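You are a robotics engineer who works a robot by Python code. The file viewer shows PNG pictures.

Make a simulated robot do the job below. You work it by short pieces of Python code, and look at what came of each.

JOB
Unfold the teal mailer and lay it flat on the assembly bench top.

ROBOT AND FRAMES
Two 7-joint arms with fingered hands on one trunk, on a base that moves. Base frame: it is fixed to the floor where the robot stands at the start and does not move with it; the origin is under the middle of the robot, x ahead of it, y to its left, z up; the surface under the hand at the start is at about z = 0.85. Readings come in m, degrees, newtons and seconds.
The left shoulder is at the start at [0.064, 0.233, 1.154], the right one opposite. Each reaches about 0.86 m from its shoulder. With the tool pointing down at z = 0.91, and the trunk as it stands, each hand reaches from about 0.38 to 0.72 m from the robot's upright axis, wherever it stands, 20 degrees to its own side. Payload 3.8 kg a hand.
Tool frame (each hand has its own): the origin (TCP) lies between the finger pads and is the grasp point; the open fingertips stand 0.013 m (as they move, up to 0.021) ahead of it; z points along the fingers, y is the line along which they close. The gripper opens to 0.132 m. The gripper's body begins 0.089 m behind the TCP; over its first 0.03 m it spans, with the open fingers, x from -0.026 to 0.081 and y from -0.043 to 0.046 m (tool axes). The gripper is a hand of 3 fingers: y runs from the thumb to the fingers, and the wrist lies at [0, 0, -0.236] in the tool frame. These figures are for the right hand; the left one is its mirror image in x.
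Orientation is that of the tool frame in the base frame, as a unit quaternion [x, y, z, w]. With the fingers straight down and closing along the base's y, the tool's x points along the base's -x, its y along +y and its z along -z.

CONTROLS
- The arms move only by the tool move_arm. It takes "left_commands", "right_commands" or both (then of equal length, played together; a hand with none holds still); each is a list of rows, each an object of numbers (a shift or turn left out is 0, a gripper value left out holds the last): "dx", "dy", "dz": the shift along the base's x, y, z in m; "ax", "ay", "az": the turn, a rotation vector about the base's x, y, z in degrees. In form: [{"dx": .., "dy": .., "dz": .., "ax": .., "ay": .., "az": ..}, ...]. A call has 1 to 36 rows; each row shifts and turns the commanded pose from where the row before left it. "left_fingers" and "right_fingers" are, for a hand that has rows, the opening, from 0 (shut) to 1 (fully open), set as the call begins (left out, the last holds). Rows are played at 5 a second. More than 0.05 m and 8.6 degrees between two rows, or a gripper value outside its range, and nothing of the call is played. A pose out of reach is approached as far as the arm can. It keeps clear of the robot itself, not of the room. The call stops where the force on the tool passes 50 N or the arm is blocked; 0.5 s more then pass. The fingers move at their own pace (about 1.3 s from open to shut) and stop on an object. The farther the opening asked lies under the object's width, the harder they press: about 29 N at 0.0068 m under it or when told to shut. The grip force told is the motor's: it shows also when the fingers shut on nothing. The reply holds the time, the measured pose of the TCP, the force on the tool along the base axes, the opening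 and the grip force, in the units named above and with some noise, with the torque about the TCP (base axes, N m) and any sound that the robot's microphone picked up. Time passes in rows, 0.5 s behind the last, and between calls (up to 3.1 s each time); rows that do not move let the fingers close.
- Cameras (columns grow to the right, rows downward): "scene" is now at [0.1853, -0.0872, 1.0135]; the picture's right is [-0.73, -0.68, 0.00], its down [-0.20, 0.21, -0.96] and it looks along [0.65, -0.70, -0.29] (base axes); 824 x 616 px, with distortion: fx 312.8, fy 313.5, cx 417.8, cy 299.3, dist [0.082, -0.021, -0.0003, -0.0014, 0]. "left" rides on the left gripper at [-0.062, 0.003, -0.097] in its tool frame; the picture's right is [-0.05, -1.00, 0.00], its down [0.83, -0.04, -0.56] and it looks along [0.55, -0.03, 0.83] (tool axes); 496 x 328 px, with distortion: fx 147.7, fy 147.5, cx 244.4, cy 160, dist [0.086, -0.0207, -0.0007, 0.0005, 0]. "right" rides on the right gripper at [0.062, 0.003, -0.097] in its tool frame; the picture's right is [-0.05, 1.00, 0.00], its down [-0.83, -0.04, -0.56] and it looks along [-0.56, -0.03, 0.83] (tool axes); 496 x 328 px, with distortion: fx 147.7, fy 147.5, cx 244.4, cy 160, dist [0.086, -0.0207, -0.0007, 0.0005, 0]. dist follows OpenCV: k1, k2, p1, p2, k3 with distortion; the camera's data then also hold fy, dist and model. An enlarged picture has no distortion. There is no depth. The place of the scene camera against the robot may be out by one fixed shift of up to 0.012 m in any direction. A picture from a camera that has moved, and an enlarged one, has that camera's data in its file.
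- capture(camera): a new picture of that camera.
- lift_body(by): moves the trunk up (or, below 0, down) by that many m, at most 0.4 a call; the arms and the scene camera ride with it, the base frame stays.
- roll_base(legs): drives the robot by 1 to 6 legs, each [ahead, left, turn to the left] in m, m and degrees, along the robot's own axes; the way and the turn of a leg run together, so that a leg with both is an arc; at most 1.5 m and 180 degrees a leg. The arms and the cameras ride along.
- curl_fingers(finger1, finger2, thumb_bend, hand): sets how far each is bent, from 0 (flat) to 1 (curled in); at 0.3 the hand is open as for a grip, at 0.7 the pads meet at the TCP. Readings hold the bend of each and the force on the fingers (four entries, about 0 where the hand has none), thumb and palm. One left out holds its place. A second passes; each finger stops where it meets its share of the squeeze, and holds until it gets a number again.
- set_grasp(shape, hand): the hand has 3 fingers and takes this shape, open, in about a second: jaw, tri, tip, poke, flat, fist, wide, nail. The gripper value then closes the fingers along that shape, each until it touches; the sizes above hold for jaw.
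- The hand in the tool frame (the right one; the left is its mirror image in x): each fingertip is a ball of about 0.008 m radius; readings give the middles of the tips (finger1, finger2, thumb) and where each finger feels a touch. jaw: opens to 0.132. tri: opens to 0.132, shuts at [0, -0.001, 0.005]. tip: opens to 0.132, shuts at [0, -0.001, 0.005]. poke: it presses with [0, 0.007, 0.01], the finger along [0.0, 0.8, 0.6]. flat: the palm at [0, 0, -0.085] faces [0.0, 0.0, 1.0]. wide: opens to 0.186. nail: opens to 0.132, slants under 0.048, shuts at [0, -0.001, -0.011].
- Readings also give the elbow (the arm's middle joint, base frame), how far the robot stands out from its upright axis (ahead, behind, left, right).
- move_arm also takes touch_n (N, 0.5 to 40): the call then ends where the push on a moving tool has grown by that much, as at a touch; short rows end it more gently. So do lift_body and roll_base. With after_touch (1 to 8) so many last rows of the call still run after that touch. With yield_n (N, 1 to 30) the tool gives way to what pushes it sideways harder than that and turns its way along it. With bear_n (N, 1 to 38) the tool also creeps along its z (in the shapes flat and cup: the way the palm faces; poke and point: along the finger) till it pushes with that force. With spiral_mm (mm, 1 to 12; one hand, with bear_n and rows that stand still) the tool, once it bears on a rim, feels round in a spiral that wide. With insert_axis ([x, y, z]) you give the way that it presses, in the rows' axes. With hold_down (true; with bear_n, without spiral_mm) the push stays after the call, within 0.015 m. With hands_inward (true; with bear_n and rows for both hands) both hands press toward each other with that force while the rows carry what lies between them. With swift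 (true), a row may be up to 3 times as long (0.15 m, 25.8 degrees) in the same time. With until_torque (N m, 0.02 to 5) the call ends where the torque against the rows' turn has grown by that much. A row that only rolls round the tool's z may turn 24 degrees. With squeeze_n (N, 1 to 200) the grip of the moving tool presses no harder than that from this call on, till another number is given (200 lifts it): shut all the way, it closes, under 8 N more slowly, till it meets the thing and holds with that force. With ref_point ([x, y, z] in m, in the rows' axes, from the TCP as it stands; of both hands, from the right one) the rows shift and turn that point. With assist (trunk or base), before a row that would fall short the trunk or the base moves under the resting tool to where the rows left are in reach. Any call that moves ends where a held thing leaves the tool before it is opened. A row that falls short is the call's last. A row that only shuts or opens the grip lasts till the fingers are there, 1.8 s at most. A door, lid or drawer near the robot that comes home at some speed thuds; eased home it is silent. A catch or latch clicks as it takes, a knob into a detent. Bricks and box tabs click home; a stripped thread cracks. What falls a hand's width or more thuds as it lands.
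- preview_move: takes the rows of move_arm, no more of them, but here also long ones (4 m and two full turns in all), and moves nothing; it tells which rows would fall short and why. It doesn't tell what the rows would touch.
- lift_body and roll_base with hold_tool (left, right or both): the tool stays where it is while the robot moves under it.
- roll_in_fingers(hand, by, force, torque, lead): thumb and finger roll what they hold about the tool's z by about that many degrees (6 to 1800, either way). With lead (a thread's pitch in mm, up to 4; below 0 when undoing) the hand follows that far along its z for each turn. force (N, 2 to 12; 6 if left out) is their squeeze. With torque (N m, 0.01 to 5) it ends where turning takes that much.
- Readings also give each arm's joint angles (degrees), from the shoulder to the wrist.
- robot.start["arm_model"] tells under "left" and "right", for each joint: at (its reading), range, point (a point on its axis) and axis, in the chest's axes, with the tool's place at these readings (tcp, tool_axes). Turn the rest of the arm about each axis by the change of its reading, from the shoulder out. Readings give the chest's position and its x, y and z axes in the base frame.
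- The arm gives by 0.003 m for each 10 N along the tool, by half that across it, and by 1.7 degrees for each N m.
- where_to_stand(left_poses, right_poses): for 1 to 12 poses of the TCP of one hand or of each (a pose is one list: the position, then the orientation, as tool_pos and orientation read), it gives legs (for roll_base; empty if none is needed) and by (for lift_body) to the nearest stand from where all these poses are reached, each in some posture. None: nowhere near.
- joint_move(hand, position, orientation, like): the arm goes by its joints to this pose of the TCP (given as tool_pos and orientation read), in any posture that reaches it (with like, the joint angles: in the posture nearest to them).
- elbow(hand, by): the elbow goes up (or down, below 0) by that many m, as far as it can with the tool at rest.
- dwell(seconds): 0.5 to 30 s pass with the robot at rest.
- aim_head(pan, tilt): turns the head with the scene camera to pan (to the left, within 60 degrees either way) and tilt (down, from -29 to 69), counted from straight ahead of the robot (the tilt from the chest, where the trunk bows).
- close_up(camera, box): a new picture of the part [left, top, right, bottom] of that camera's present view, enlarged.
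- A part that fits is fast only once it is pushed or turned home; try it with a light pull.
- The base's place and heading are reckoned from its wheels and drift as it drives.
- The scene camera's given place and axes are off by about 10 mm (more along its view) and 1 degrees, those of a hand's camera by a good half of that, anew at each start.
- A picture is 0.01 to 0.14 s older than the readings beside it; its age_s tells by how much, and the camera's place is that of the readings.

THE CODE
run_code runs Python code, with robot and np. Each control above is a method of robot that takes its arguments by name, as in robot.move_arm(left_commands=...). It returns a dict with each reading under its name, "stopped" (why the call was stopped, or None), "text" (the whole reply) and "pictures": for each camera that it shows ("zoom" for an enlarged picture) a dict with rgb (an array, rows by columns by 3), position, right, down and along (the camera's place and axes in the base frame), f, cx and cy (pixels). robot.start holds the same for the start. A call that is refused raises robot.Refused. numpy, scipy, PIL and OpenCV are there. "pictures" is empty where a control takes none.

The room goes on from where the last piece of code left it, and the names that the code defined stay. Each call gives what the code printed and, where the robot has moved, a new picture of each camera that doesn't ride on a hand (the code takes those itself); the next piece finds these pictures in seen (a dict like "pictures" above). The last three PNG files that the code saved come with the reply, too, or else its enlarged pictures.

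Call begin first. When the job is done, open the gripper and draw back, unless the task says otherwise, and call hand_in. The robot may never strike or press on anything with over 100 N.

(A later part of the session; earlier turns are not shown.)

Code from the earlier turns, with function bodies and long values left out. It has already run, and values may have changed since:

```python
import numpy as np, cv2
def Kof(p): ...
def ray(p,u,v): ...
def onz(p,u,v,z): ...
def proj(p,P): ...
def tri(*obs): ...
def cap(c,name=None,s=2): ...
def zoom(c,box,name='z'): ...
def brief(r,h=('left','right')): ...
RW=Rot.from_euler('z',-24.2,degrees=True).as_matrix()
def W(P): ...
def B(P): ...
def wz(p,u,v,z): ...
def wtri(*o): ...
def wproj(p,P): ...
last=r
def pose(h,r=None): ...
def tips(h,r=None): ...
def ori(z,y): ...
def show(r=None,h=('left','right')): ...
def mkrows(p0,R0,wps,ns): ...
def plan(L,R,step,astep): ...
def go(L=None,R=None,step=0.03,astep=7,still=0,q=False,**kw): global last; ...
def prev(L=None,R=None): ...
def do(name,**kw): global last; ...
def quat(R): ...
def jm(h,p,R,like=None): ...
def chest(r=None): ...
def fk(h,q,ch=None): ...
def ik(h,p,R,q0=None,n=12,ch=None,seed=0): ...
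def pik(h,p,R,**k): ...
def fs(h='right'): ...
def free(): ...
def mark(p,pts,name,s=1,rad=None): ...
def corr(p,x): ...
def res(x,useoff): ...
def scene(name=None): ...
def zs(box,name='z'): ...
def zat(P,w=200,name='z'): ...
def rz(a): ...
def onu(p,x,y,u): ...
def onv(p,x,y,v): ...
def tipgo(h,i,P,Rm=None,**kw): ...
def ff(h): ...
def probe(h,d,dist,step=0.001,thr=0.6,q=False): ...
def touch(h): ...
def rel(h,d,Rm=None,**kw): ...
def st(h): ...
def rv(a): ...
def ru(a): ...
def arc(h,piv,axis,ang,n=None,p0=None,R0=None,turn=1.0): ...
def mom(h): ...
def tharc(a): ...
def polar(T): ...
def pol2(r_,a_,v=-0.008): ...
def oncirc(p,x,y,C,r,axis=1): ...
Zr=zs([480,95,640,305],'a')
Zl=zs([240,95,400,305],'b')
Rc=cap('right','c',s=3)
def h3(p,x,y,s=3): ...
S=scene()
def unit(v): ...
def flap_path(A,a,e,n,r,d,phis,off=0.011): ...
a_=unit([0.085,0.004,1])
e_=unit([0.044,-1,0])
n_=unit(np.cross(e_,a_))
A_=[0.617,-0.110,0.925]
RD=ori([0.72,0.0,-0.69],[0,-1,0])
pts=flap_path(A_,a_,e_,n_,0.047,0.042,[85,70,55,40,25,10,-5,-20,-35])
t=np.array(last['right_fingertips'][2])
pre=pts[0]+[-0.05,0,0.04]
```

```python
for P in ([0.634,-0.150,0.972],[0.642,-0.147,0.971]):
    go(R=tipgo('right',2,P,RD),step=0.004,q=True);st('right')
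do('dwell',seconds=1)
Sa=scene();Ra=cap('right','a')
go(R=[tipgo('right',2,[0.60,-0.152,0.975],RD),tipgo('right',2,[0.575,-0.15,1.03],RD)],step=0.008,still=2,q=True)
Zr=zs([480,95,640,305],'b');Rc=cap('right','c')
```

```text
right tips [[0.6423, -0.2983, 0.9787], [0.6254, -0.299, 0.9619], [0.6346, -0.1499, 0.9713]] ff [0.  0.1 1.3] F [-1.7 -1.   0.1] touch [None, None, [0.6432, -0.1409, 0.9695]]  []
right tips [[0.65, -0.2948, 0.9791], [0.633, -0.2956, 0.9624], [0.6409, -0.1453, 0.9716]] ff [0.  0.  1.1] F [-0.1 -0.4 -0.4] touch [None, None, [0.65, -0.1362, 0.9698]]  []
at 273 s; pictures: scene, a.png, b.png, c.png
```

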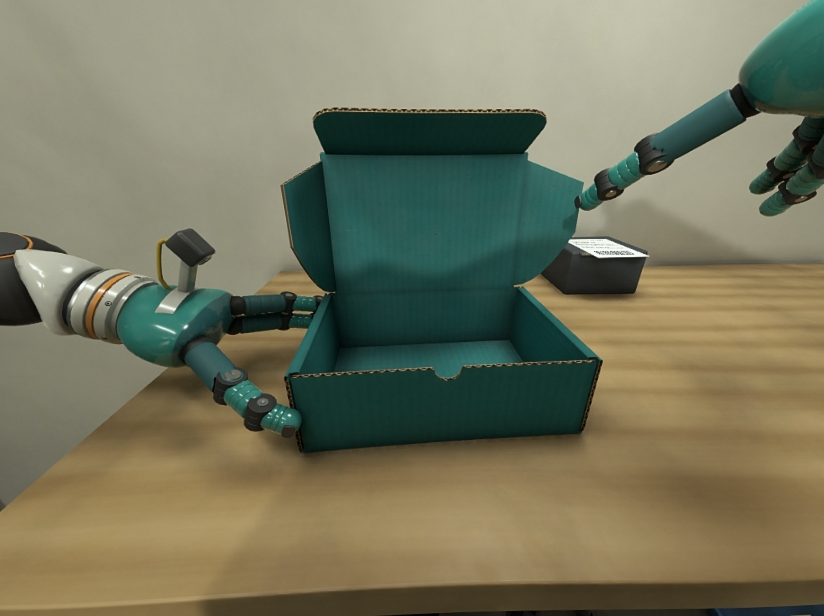

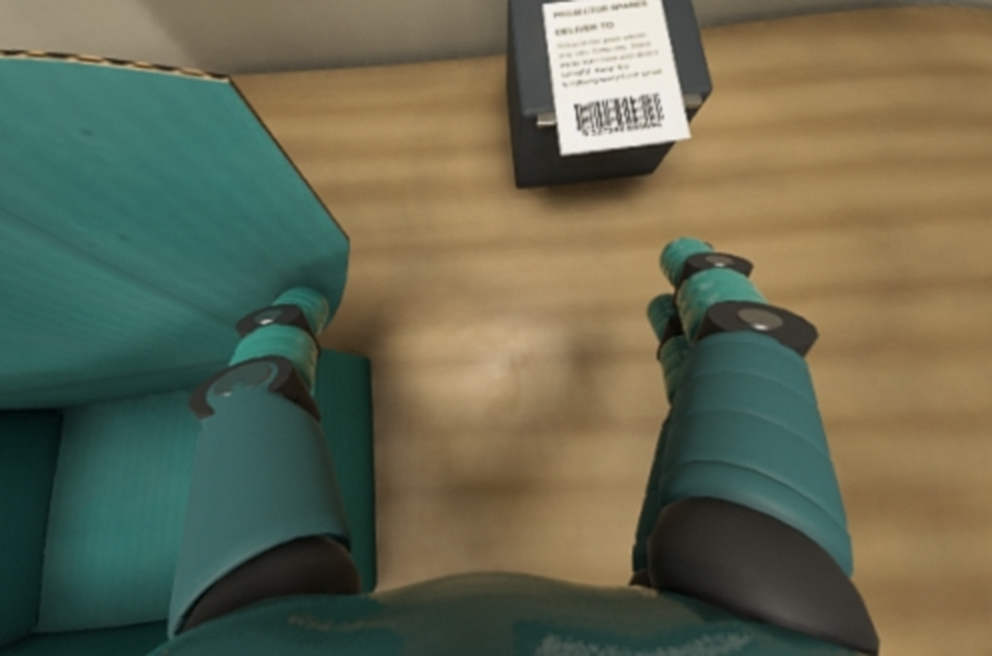

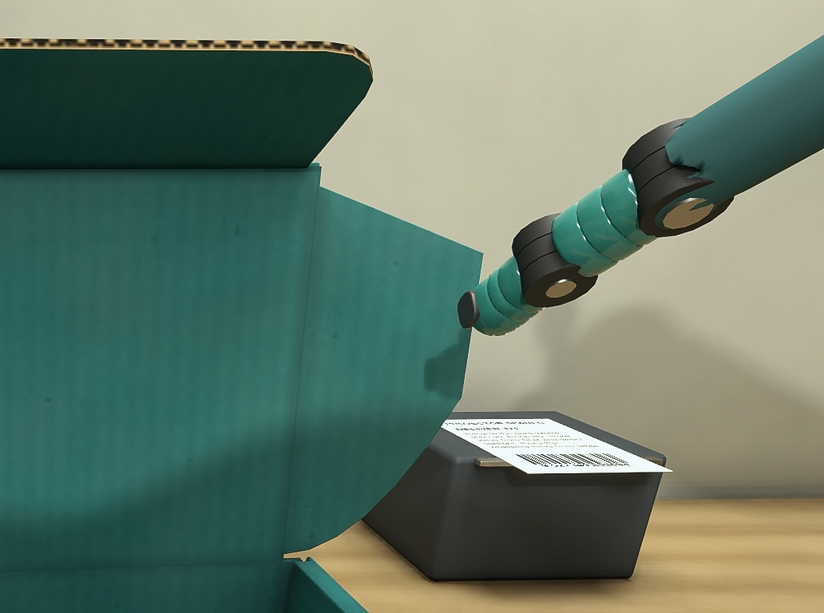

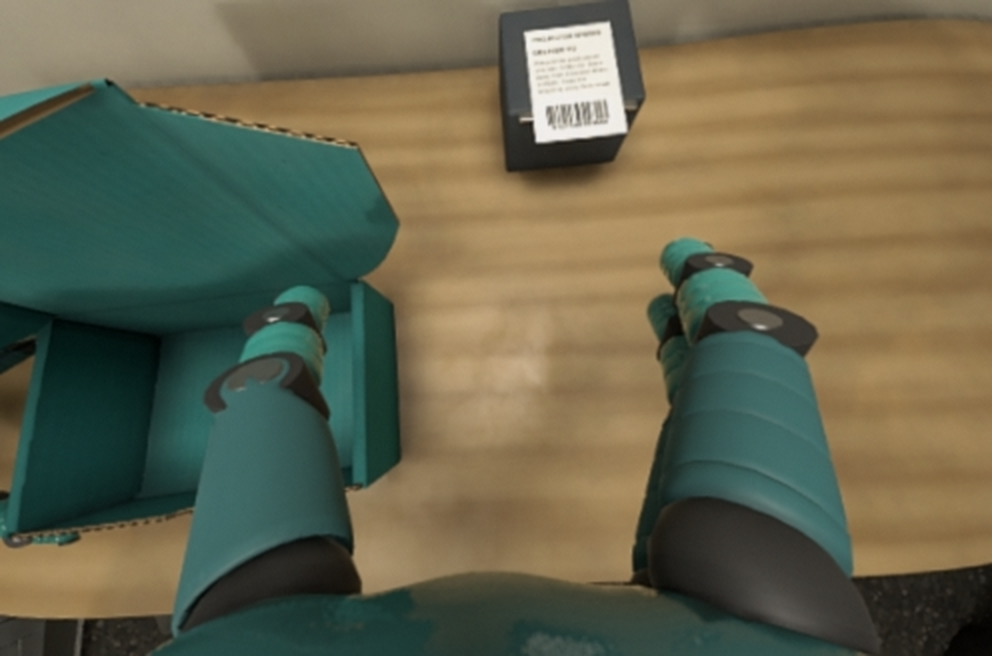

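```python
def h2(p,x,y): return h3(p,x,y,2)
Bq,e1=wtri((Zr,319,185),h2(Rc,138,103));C1,e2=wtri((Zr,482,253),h2(Rc,359,146));C2,e3=wtri((Zr,461,400),h2(Rc,399,223))
print(Bq,e1,C1,e2,C2,e3)
S=scene();FL=wz(S,302,451,.85);FR=wz(S,583,432,.85);yaw=np.degrees(np.arctan2((FR-FL)[0],-(FR-FL)[1]));print(FL,FR,yaw)
print('flap dir',np.degrees(np.arctan2((C1-Bq)[0]+0.0015,-(C1-Bq)[1])))
st('left')
```

```text
[ 0.6456 -0.1117  1.0593] [0.0004, 0.0004] [ 0.6474 -0.1751  1.0368] [0.0003, 0.0003] [ 0.6429 -0.175   0.9844] [0.0015, 0.0015]
[0.4637 0.0968 0.85  ] [ 0.4818 -0.136   0.85  ] 4.444574434428391
flap dir 3.031329122323286
left tips [[0.6201, 0.099, 0.9038], [0.6178, 0.1062, 0.8805], [0.4558, 0.0973, 0.8919]] ff [ 7.2  7.5 14.2] F [0.6 0.2 1.3] touch [[0.612, 0.107, 0.9068], [0.6118, 0.1083, 0.8824], [0.4622, 0.097, 0.8913]]  []
at 273 s; pictures: none, as the robot has not moved
```

```python
go(L=(None,None),left_fingers=1.0,still=4,q=True)
RL4=rz(4.4)@ori([0,-0.94,-0.34],[1,0,0])
go(L=[([0.538,0.100,0.895],RL4),([0.539,0.089,0.893],RL4)],step=0.005,touch_n=4,still=2)
go(L=(None,None),left_fingers=0.55,squeeze_n=12,still=6,q=True);st('left')
go(L=([0.533,0.093,0.893],rz(0.5)@ori([0,-0.94,-0.34],[1,0,0])),step=0.002,astep=1,still=2);st('left')
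Zr=zs([480,95,640,305],'b');Rc=cap('right','c');S=scene()
```

```text
t=276.7 stop=None
 left: p=[0.5391 0.0895 0.8926] z=[ 0.07 -0.94 -0.34] y=[1.   0.08 0.  ] F=[-0.1 -0.5 -0.1] w=0.1856 ff=[0.0, 0.0, 0.1, 0.1, 0.0, 0.1] q=[33, 40, -23, 88, 110, -64, 17]
  # left joints allow a turn about the tool's z of: [190.0, -180.0]
left tips [[0.6232, 0.0936, 0.9042], [0.6222, 0.1003, 0.883], [0.4572, 0.0829, 0.8932]] ff [ 8.9  4.8 14. ] F [0.  0.  0.3] touch [[0.6147, 0.1033, 0.9085], [0.6141, 0.1038, 0.8841], [0.4632, 0.0948, 0.8975]]  []
t=280.6 stop=None
 left: p=[0.5309 0.0935 0.8921] z=[ 0.01 -0.94 -0.34] y=[1.   0.01 0.  ] F=[-0.  -0.4  0.4] w=0.1509 ff=[9.1, 4.7, 0.0, 0.0, 13.6, 0.1] q=[34, 40, -23, 86, 113, -69, 14]
  # left joints allow a turn about the tool's z of: [190.0, -180.0]
left tips [[0.6148, 0.0912, 0.9032], [0.6142, 0.098, 0.882], [0.4484, 0.0933, 0.8924]] ff [ 9.1  4.7 13.6] F [0.1 0.  0.7] touch [[0.6073, 0.1023, 0.9078], [0.6072, 0.1022, 0.8834], [0.4556, 0.1042, 0.8955]]  []
at 281 s; pictures: scene, b.png, c.png
```

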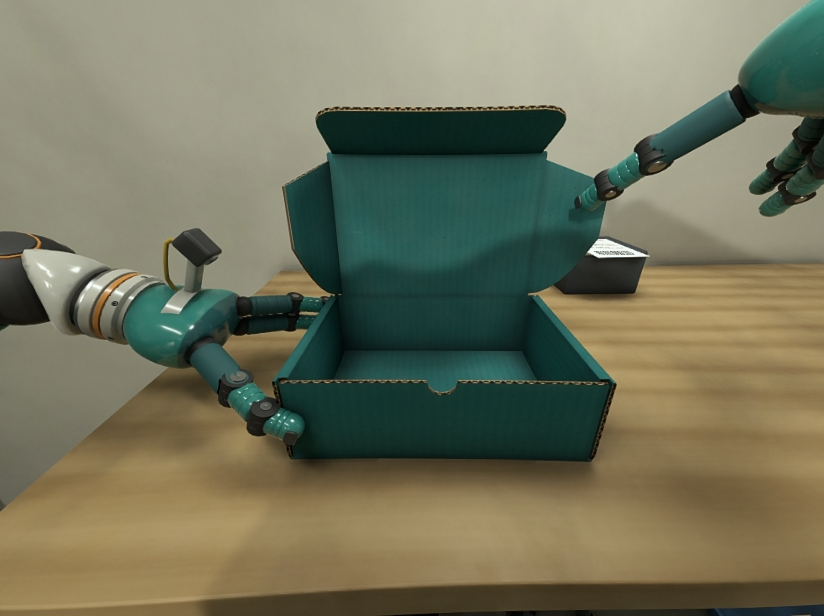

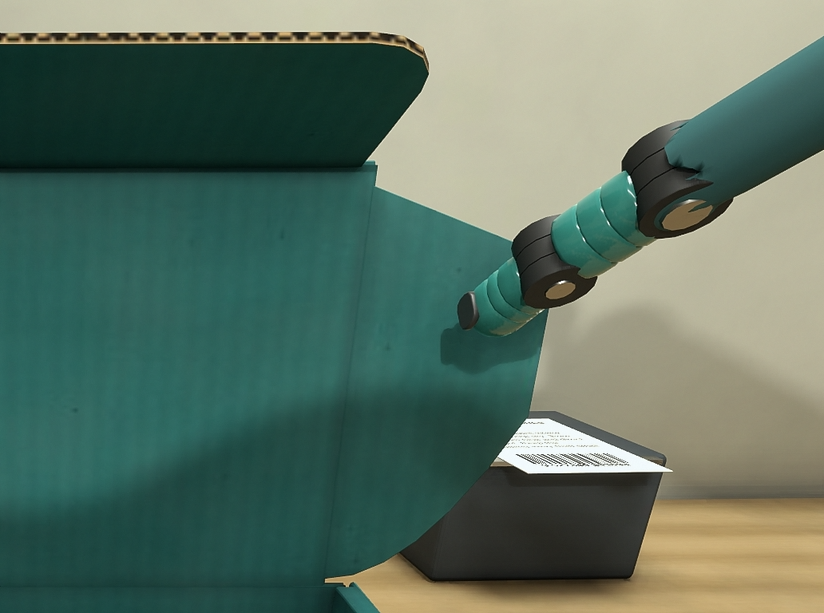

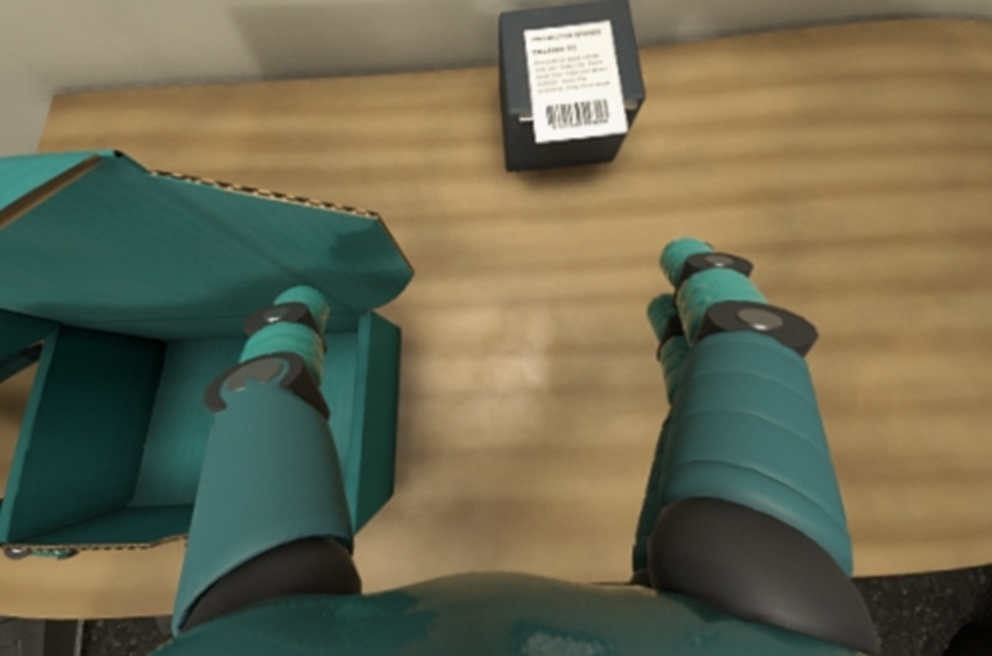

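```python
K,e=wtri((Zr,364,163),h2(Rc,102,158));print(K,e)
FL=wz(S,290,459,.85);FR=wz(S,591,462,.85);yaw=np.degrees(np.arctan2((FR-FL)[0],-(FR-FL)[1]));print(FL,FR,yaw)
T2=onv(Zr,428,68,K[1]);print(T2,np.degrees(np.arctan2((T2-K)[2],-(T2-K)[0])),np.linalg.norm(T2-K))
def tuckpose(al,d=0.036,dv=0.016):
    f=np.array([-np.cos(np.radians(al)),0,np.sin(np.radians(al))]);n=np.array([f[2],0,-f[0]])
    return (K+d*f+[0,dv,0],ori([0,1,0],n))
for al in (27,70,116): print(al);pik('right',*tuckpose(al),q0=last['right_joint angles'],n=5)
```

```text
[ 0.6175 -0.1161  1.0666] [0.0, 0.0]
[0.457  0.1036 0.85  ] [ 0.4537 -0.128   0.85  ] -0.8064415868585352
[ 0.579  -0.1161  1.0906] 31.815869010240743 0.045354801782244915
27
   right 57 [72, 64, -73, 81, 7, 58, 100] elbow [ 0.33 -0.47  1.16]
   right 35 [45, 30, -2, 80, 117, -80, -37] elbow [ 0.31 -0.37  0.98]
70
   right 37 [87, 63, -95, 76, 23, 63, 135] elbow [ 0.35 -0.45  1.21]
   right 33 [50, 30, -2, 75, 117, -82, 6] elbow [ 0.33 -0.37  1.  ]
   right 0 [50, 25, 6, 75, -70, 87, -172] elbow [ 0.33 -0.34  0.99]
116
   right 36 [55, 35, -13, 65, -53, 79, -136] elbow [ 0.35 -0.38  1.03]
   right 31 [55, 29, -3, 65, 117, -84, 47] elbow [ 0.35 -0.35  1.02]
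   right 0 [101, 54, -122, 66, 44, 75, 172] elbow [ 0.38 -0.39  1.25]
at 281 s; pictures: none, as the robot has not moved
```

```python
G,Rg=tuckpose(29)
path=[([0.53,-0.28,1.09],RD),([0.52,-0.30,1.10],ori([0.3,0.35,-0.88],[1,-0.4,0])),([0.56,-0.26,1.10],ori([0,0.9,-0.4],[1,0,0])),(G+[0,-0.10,0],Rg)]
prev(R=path)
go(R=path,step=0.02,astep=6,right_fingers=0.3)
go(R=(G+[0,-0.04,0],Rg),step=0.015,still=2)
Rc=cap('right','c');Zr=zs([480,40,700,260],'b');print(tips('right'))
```

```text
every row is in reach
right fingertips at the last pose, as now bent (base frame): [[0.374, -0.663, 1.156], [0.393, -0.672, 1.145], [0.317, -0.639, 1.019]]
t=288.7 stop=None
 right: p=[ 0.5853 -0.1988  1.0852] z=[-0.  1. -0.] y=[0.48 0.   0.88] F=[-0.2  0.2 -0.1] w=0.0402 ff=[0.0, 0.1, 0.0, 0.1, 0.1, 0.0] q=[45, 36, 6, 71, 122, -93, -39]
  # right joints allow a turn about the tool's z of: [230.0, -140.0]
t=290.1 stop=None
 right: p=[ 0.5872 -0.1409  1.086 ] z=[-0.  1. -0.] y=[0.49 0.   0.87] F=[ 0.3  0.6 -0.6] w=0.0402 ff=[0.0, 0.1, 0.0, 0.0, 0.1, 0.1] q=[45, 32, 2, 76, 119, -86, -36]
  # right joints allow a turn about the tool's z of: [230.0, -140.0]
[[ 0.5901 -0.1354  1.116 ]
 [ 0.611  -0.1359  1.1042]
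 [ 0.5732 -0.1372  1.0602]]
at 290 s; pictures: scene, c.png, b.png
```

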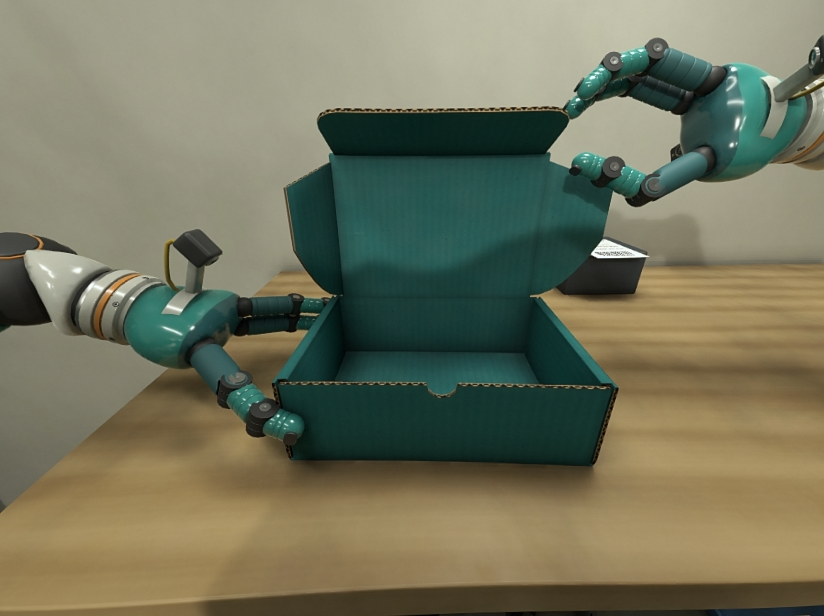

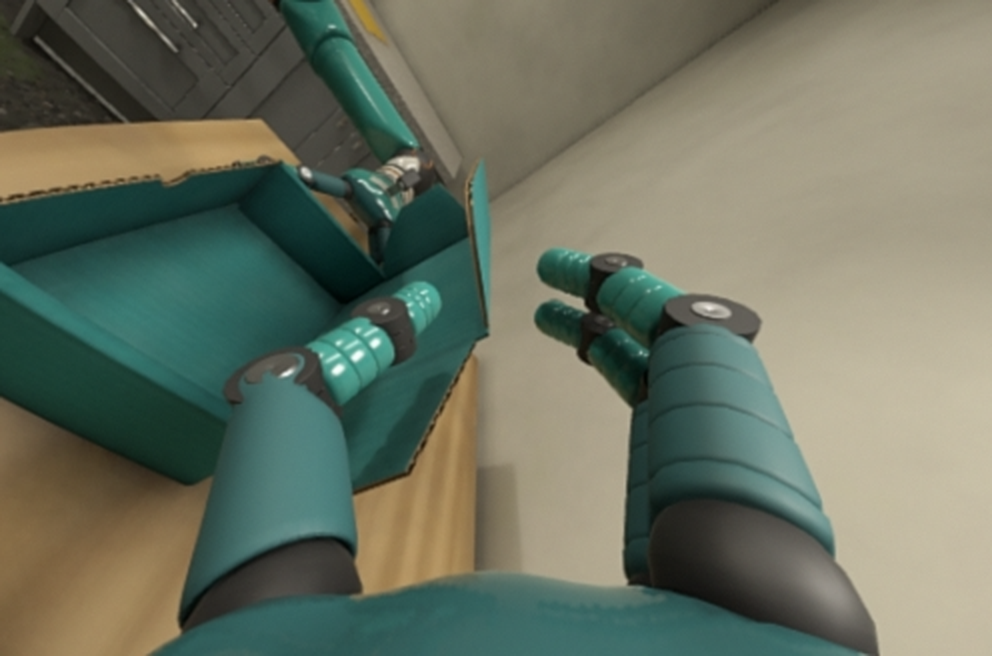

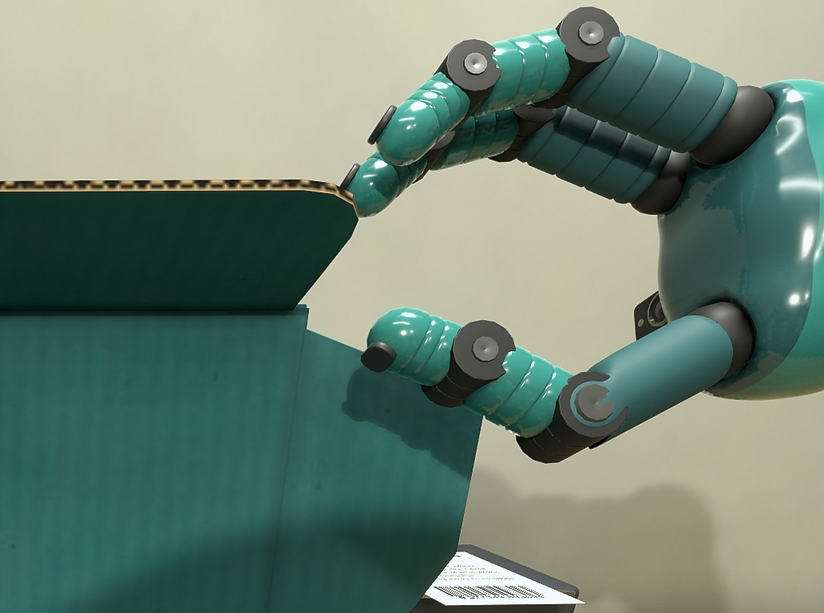

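```python
go(R=(G+[0,0.004,0],Rg),step=0.01,still=1,touch_n=3,q=True);st('right')
go(R=(None,None),right_fingers=0.0,squeeze_n=10,still=4,q=True);st('right')
P0,R0_=pose('right')
for a in (15,30,45,60,75,87):
    go(R=arc('right',K,[0,1,0],a,1,P0,R0_),step=0.004,astep=4,q=True);print(a,ff('right'),(np.array(last['right_wrist_force'])@RW).round(1),mom('right'),last['stopped'])
    if last['stopped']: break
cap('right','c');zs([440,20,700,260],'b')
```

```text
right tips [[0.5891, -0.0893, 1.113], [0.61, -0.0898, 1.1013], [0.5725, -0.0908, 1.0572]] ff [0.  0.  0.1] F [-0.4 -0.2  0.5] touch None  []
right tips [[0.5783, -0.09, 1.0927], [0.5997, -0.0905, 1.0836], [0.5818, -0.0923, 1.0735]] ff [4.3 3.7 8.1] F [-0.1  0.2  0.1] touch [[0.576, -0.0898, 1.088], [0.5975, -0.0893, 1.078], [0.5844, -0.0916, 1.0801]]  []
15 [3.2 4.3 8.9] [-0.3  1.3 -2. ] [ 0.03 -0.03 -0.01] None
30 [2.8 5.6 9.1] [-0.5  0.9 -1.3] [-0.02 -0.06 -0.04] None
45 [2.4 6.4 9.3] [ 0.4  0.5 -0.3] [-0.05 -0.09 -0.05] None
60 [1.9 8.5 9.2] [ 0.8 -1.7  2.2] [ 0.02 -0.13 -0.03] None
75 [2.2 8.9 9.6] [ 1.1 -3.4  4.9] [ 0.05 -0.16  0.  ] None
87 [2.6 8.  9.9] [ 1.2 -5.3  5.6] [ 0.04 -0.14 -0.04] None
at 302 s; pictures: scene, c.png, b.png
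```

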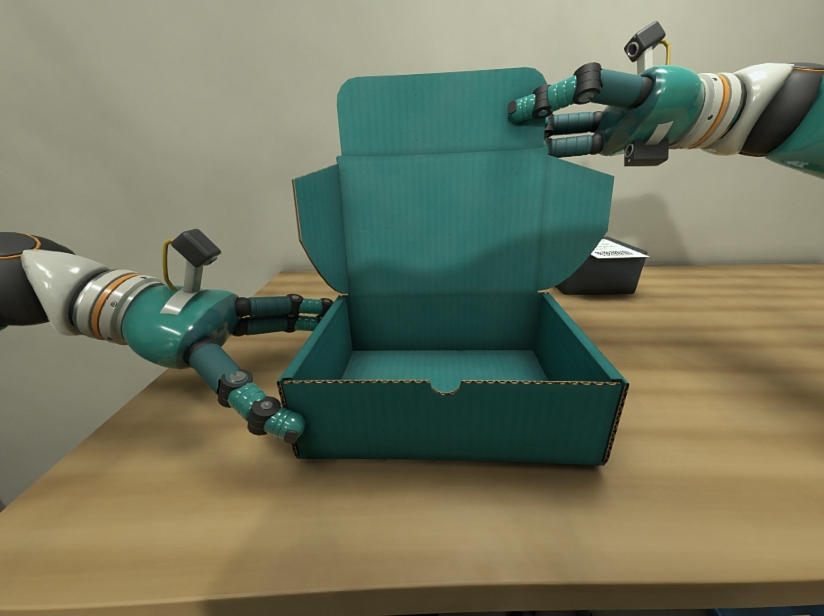

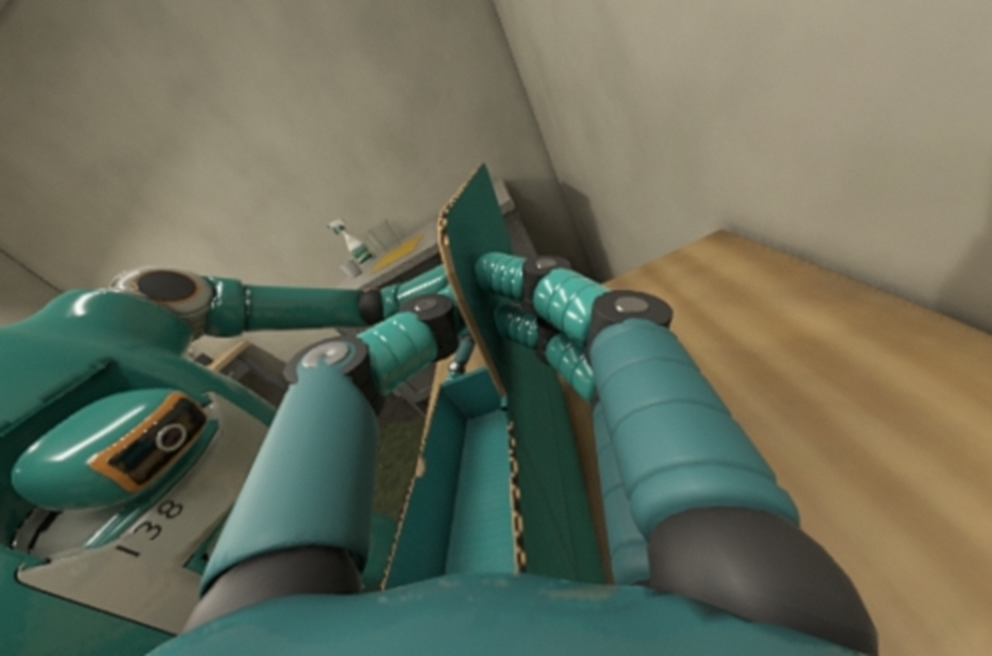

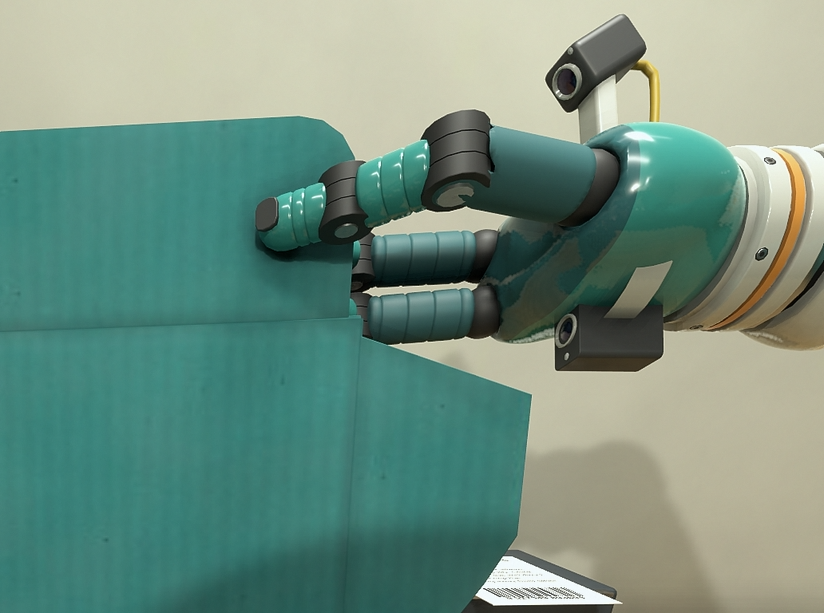

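```python
go(R=(None,None),right_fingers=0.3,still=3,q=True);st('right');st('left')
rel('right',[0,-0.08,0],step=0.015,still=2)
Rc=cap('right','c');Zr=zs([440,20,700,260],'b');S=scene()
```

```text
right tips [[0.6628, -0.0908, 1.0999], [0.6526, -0.0908, 1.0781], [0.6057, -0.092, 1.1141]] ff [0.  0.1 0. ] F [-0.1 -0.7  0.3] touch None  []
left tips [[0.6143, 0.0879, 0.9025], [0.6125, 0.0963, 0.8801], [0.4504, 0.092, 0.8917]] ff [8.7 0.8 9.2] F [ 0.   0.5 -0.1] touch [[0.608, 0.0907, 0.9037], [0.6085, 0.0912, 0.8806], [0.4583, 0.0984, 0.8931]]  []
t=306.2 stop=None
 right: p=[ 0.6327 -0.1742  1.0957] z=[-0.  1.  0.] y=[ 0.9   0.   -0.44] F=[ 1.3 -0.1 -0.5] w=0.0405 ff=[0.1, 0.0, 0.1, 0.0, 0.0, 0.1] q=[55, 40, -9, 58, 130, -88, 41]
  # right joints allow a turn about the tool's z of: [140.0, -220.0]
at 306 s; pictures: scene, c.png, b.png
```

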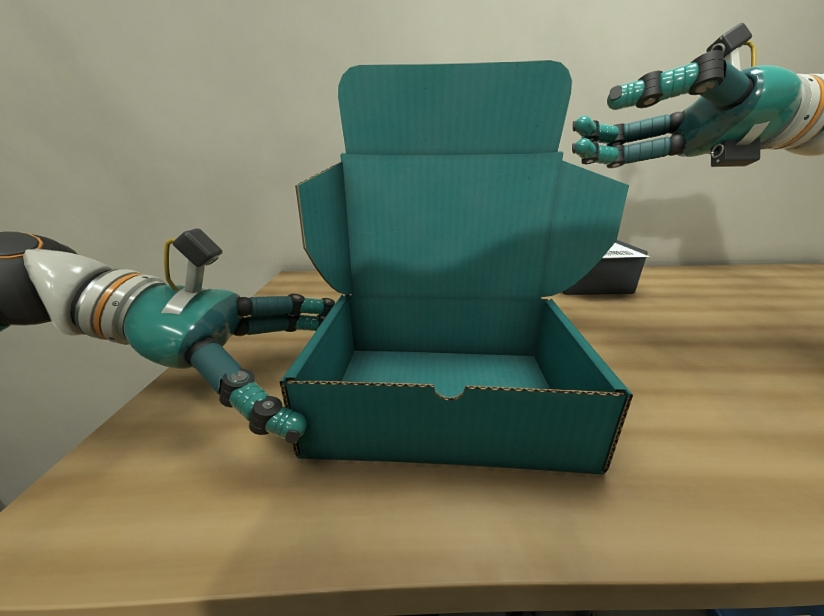

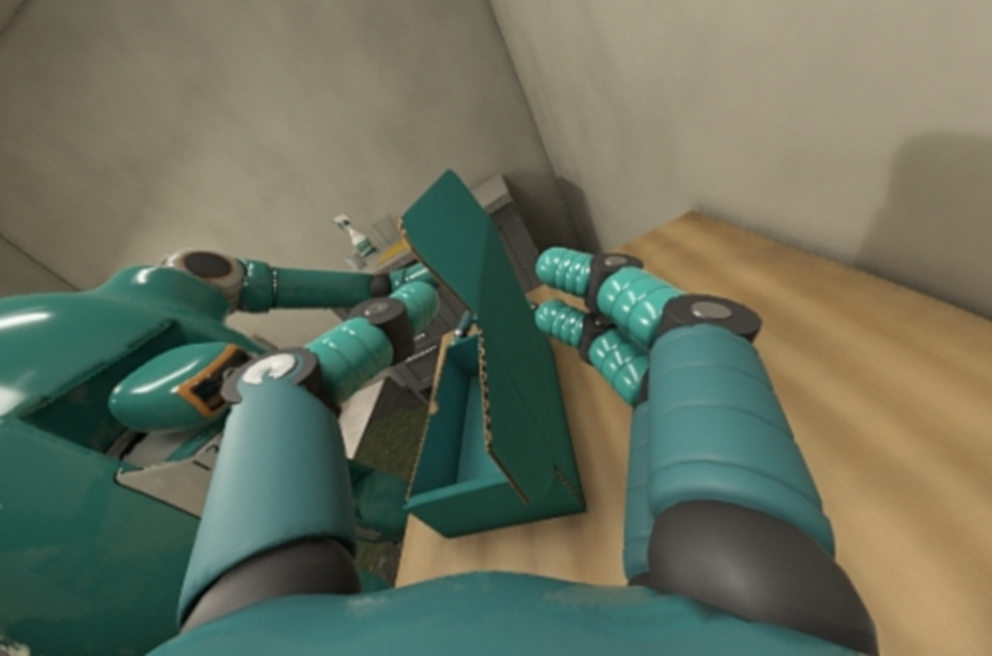

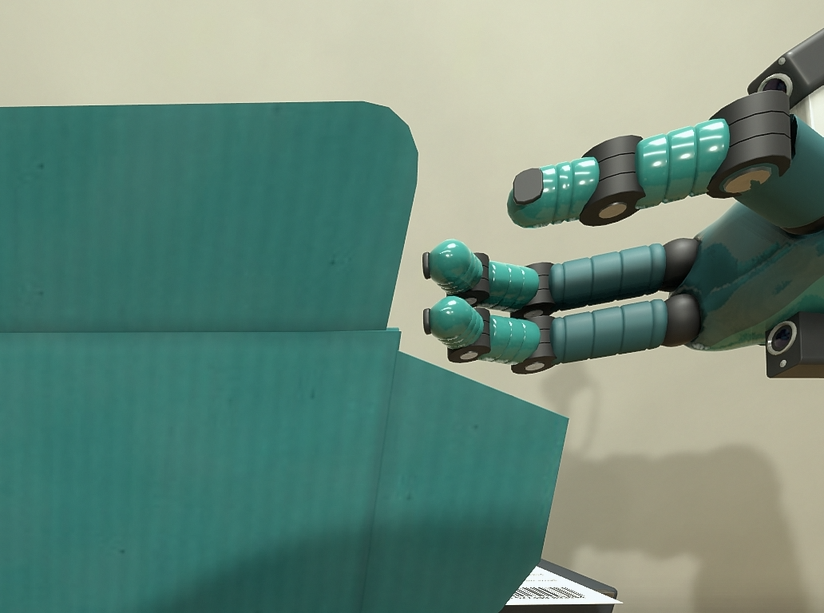

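```python
K,e=wtri((Zr,389,329),h2(Rc,474,314));T2,e2=wtri((Zr,418,152),h2(Rc,402,228));print(K,e,T2,e2)
FL=wz(S,298,458,.85);FR=wz(S,604,473,.85);yaw=np.degrees(np.arctan2((FR-FL)[0],-(FR-FL)[1]));print(FL,FR,yaw)
Hq,e3=wtri((S,541,299),h2(Rc,557,467));print(Hq,e3)
print('flap',np.degrees(np.arctan2((T2-K)[2],-(T2-K)[0])),'lid',np.degrees(np.arctan2((K-Hq)[2],-(K-Hq)[0])))
```

```text
[ 0.6093 -0.1252  1.0703] [0.0041, 0.0041] [ 0.6073 -0.1268  1.1271] [0.0073, 0.0073]
[0.458 0.098 0.85 ] [ 0.4453 -0.1331  0.85  ] -3.1515913440648786
[ 0.5977 -0.133   0.9213] [0.0006, 0.0006]
flap 88.02762625560808 lid 94.46048644565353
at 306 s; pictures: none, as the robot has not moved
```

```python
Zc=zoom('right',[160,70,330,270],'a');print(Zc['rgb'].shape)
for n,uv in dict(K=(474,314),T=(402,228),H=(557,467)).items(): print(n,onv(Rc,uv[0]/2-.25,uv[1]/2-.25,-0.128))
for n,uv in dict(K=(389,329),T=(418,152)).items(): print(n,onv(Zr,*uv,-0.124))
```

```text
(324, 496, 3)
K [ 0.6119 -0.128   1.0763]
T [ 0.607  -0.128   1.1345]
H [ 0.5946 -0.128   0.9118]
K [ 0.6003 -0.124   1.0668]
T [ 0.6004 -0.124   1.1186]
at 306 s; pictures: a.png
```

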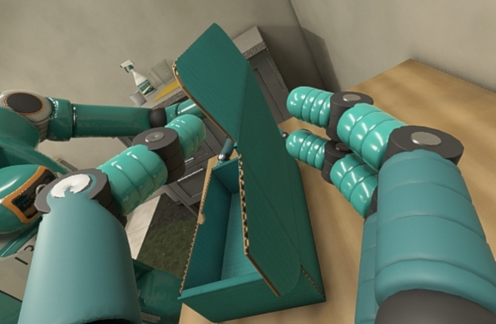

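```python
RWr=rz(-3.1)@ori([0.35,0,-0.94],[0,1,0])
Gr=np.array([0.505,-0.1305,0.905])
pik('right',Gr,RWr,q0=[80,45,-70,100,80,-70,-30],n=3)
path=[([0.60,-0.25,1.09],None),([0.53,-0.24,1.05],ori([0.15,0.6,-0.78],[1,0.3,0])),([0.48,-0.17,1.02],RWr),(Gr-0.06*RWr[:,2],RWr)]
prev(R=path)
go(R=path,step=0.02,astep=6,right_fingers=0.3,still=2)
Rc=cap('right','c');Zr=zs([480,200,760,480],'b');mark(Zr,tips('right'),'b',rad=0.008)
```

```text
right 21 [92, 56, -90, 123, 64, -73, 6] elbow [ 0.37 -0.41  1.22]
   right 0 [65, 49, -57, 122, -126, 96, 172] elbow [ 0.35 -0.41  1.09]
every row is in reach
right fingertips at the last pose, as now bent (base frame): [[0.291, -0.522, 0.953], [0.311, -0.532, 0.961], [0.274, -0.577, 0.958]]
t=312.7 stop=stopped in row 31 (left hand): the held thing left the tool; the commanded pose is now the measured one
 right: p=[ 0.4922 -0.1862  1.0283] z=[ 0.22  0.12 -0.97] y=[0.36 0.91 0.2 ] F=[ 0.  -0.3 -0.5] w=0.0405 ff=[0.1, 0.0, 0.0, 0.0, 0.1, 0.0] q=[67, 62, -36, 122, 83, -100, 1]
  # right joints allow a turn about the tool's z of: [170.0, -170.0]
  # stopped in row 31 (left hand): the held thing left the tool; the commanded pose is now the measured one
at 313 s; pictures: scene, c.png, b.png
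```

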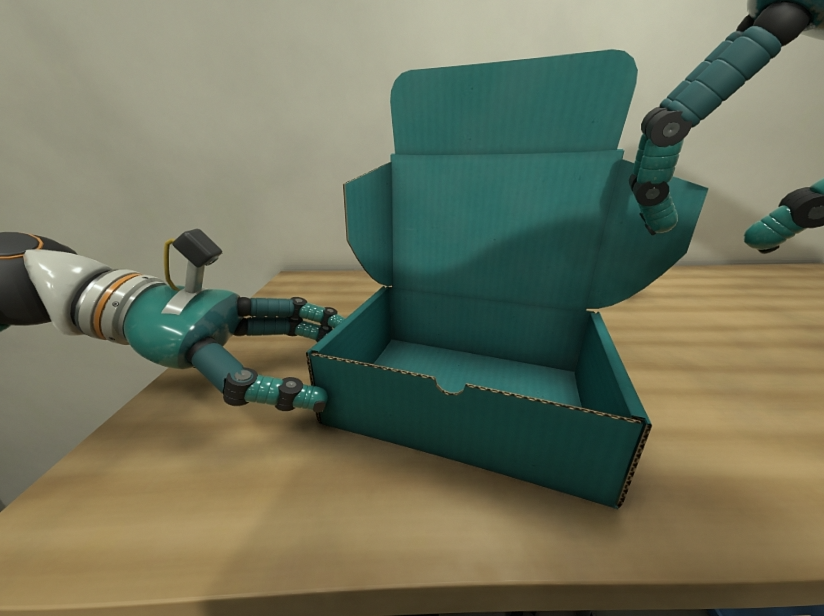

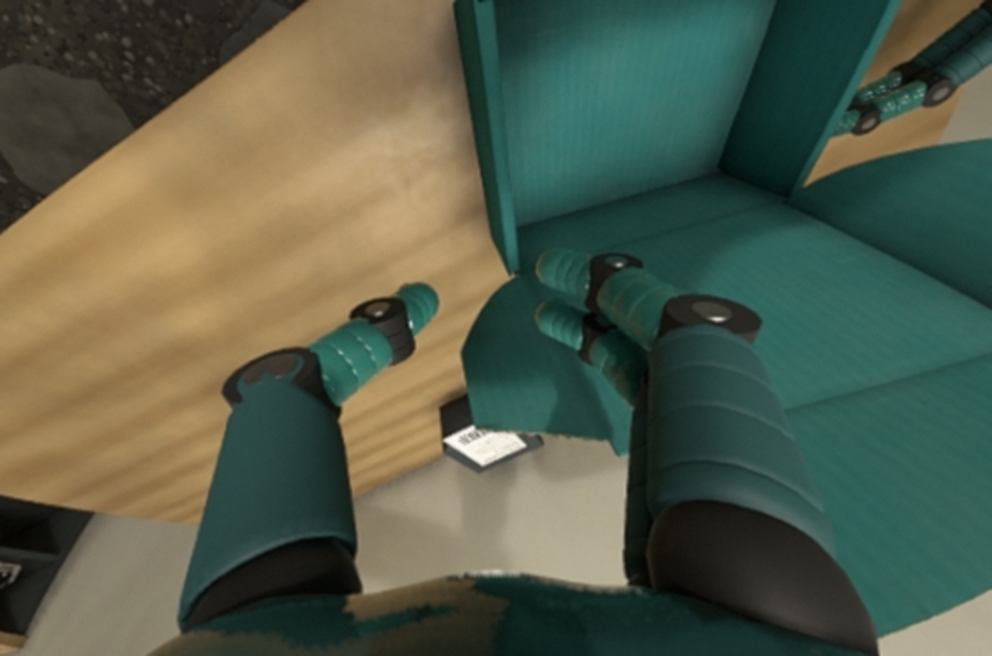

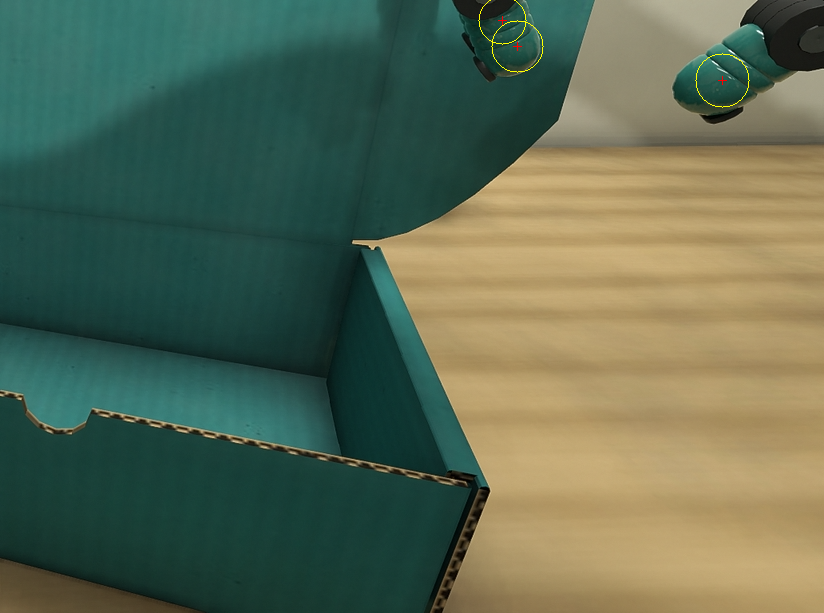

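```python
st('left')
rel('left',[0,0.05,0.02],step=0.012,q=True)
go(L=(None,None),left_fingers=0.7,still=2,q=True)
do('set_grasp',hand='left',shape='jaw');st('left')
S=scene();Rc=cap('right','c');Lc=cap('left','b')
```

```text
left tips [[0.5941, 0.0823, 0.9009], [0.5958, 0.0909, 0.8785], [0.4654, 0.0859, 0.8887]] ff [0.1 0.  0.1] F [-0.4 -0.2 -0.5] touch None stopped in row 31 (left hand): the held thing left the tool; the commanded pose is now the measured one []
left tips [[0.605, 0.1345, 0.9213], [0.6051, 0.1425, 0.8981], [0.4562, 0.138, 0.9105]] ff [0.1 0.  0. ] F [0.1 0.7 0.8] touch None  []
at 317 s; pictures: scene, c.png, b.png
```

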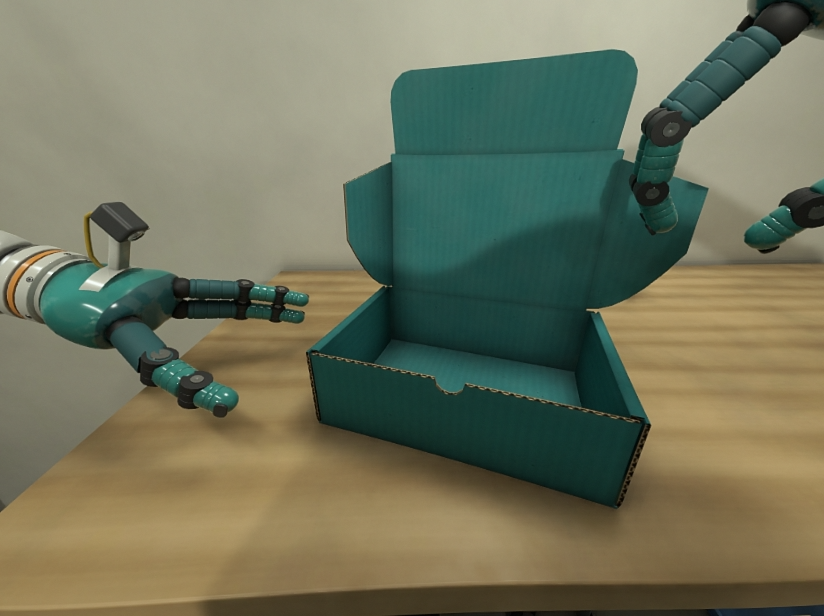

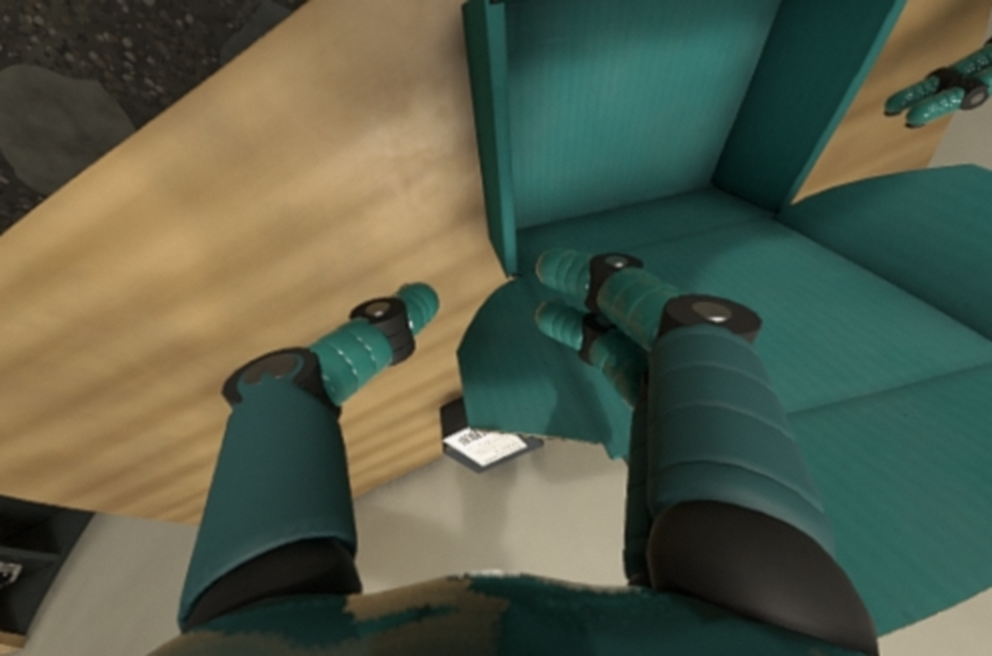

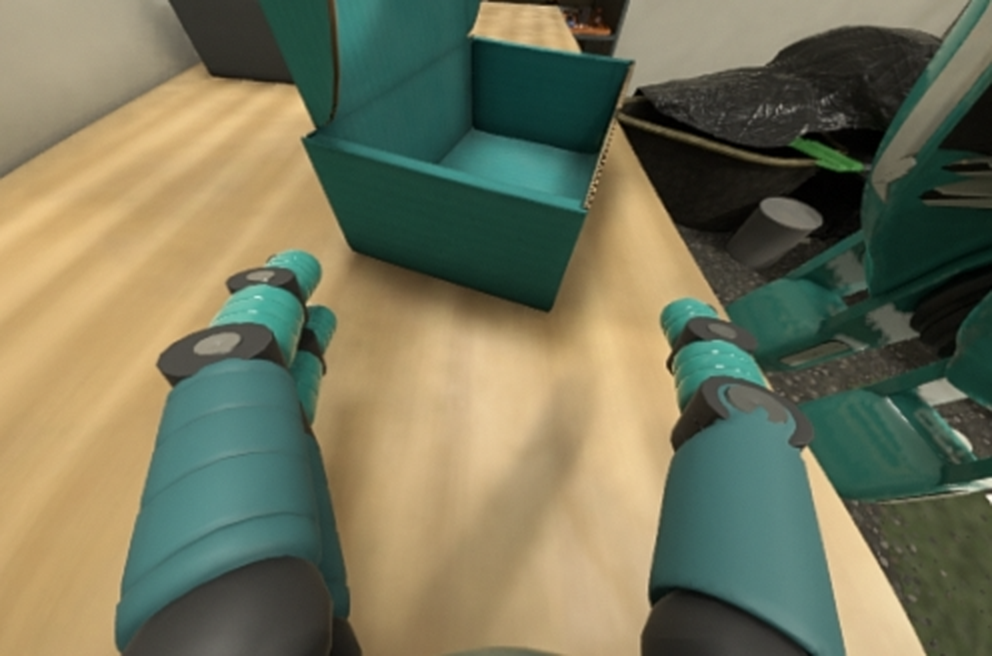

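```python
def setbox(FL,FR):
    global BO,BY,BR_
    BO=(FL+FR)/2;BY=np.degrees(np.arctan2((FR-FL)[0],-(FR-FL)[1]));BR_=rz(BY);print('box',BO,round(BY,1),round(np.linalg.norm(FR-FL),4))
def bx(u,v,z): return np.r_[(BO+BR_@np.array([u,v,0]))[:2],z]
setbox(wz(S,320,422,.85),wz(S,619,507,.85))
print(wz(S,307,352,.923),wz(S,651,424,.923),bx(0,-0.117,.923),wz(S,597,311,.923),bx(0.148,-0.117,.923))
RWr=BR_@ori([0.2,0,-0.98],[0,1,0]);Gr=bx(0.07,-0.112,0.905)
pik('right',Gr,RWr,q0=last['right_joint angles'],n=3)
path=[(Gr-0.10*RWr[:,2],RWr),(Gr-0.05*RWr[:,2],RWr)]
go(R=path,step=0.015,astep=6,still=2)
Rc=cap('right','c');Zr=zs([480,240,760,500],'b');mark(Zr,tips('right'),'b',rad=0.008)
```

```text
box [ 0.4574 -0.0192  0.85  ] -18.1 0.2322
[0.4942 0.093  0.923 ] [ 0.4211 -0.13    0.923 ] [ 0.421  -0.1304  0.923 ] [ 0.5656 -0.1755  0.923 ] [ 0.5617 -0.1764  0.923 ]
   right 25 [91, 57, -87, 119, 76, -77, 12] elbow [ 0.37 -0.41  1.22]
t=319.5 stop=None
 right: p=[ 0.4776 -0.1437  0.9552] z=[ 0.18 -0.06 -0.98] y=[ 0.32  0.95 -0.  ] F=[-1.2  0.3  0.6] w=0.0405 ff=[0.1, 0.0, 0.1, 0.0, 0.0, 0.0] q=[80, 55, -64, 122, 76, -96, 10]
  # right joints allow a turn about the tool's z of: [170.0, -180.0]
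at 320 s; pictures: scene, c.png, b.png
```

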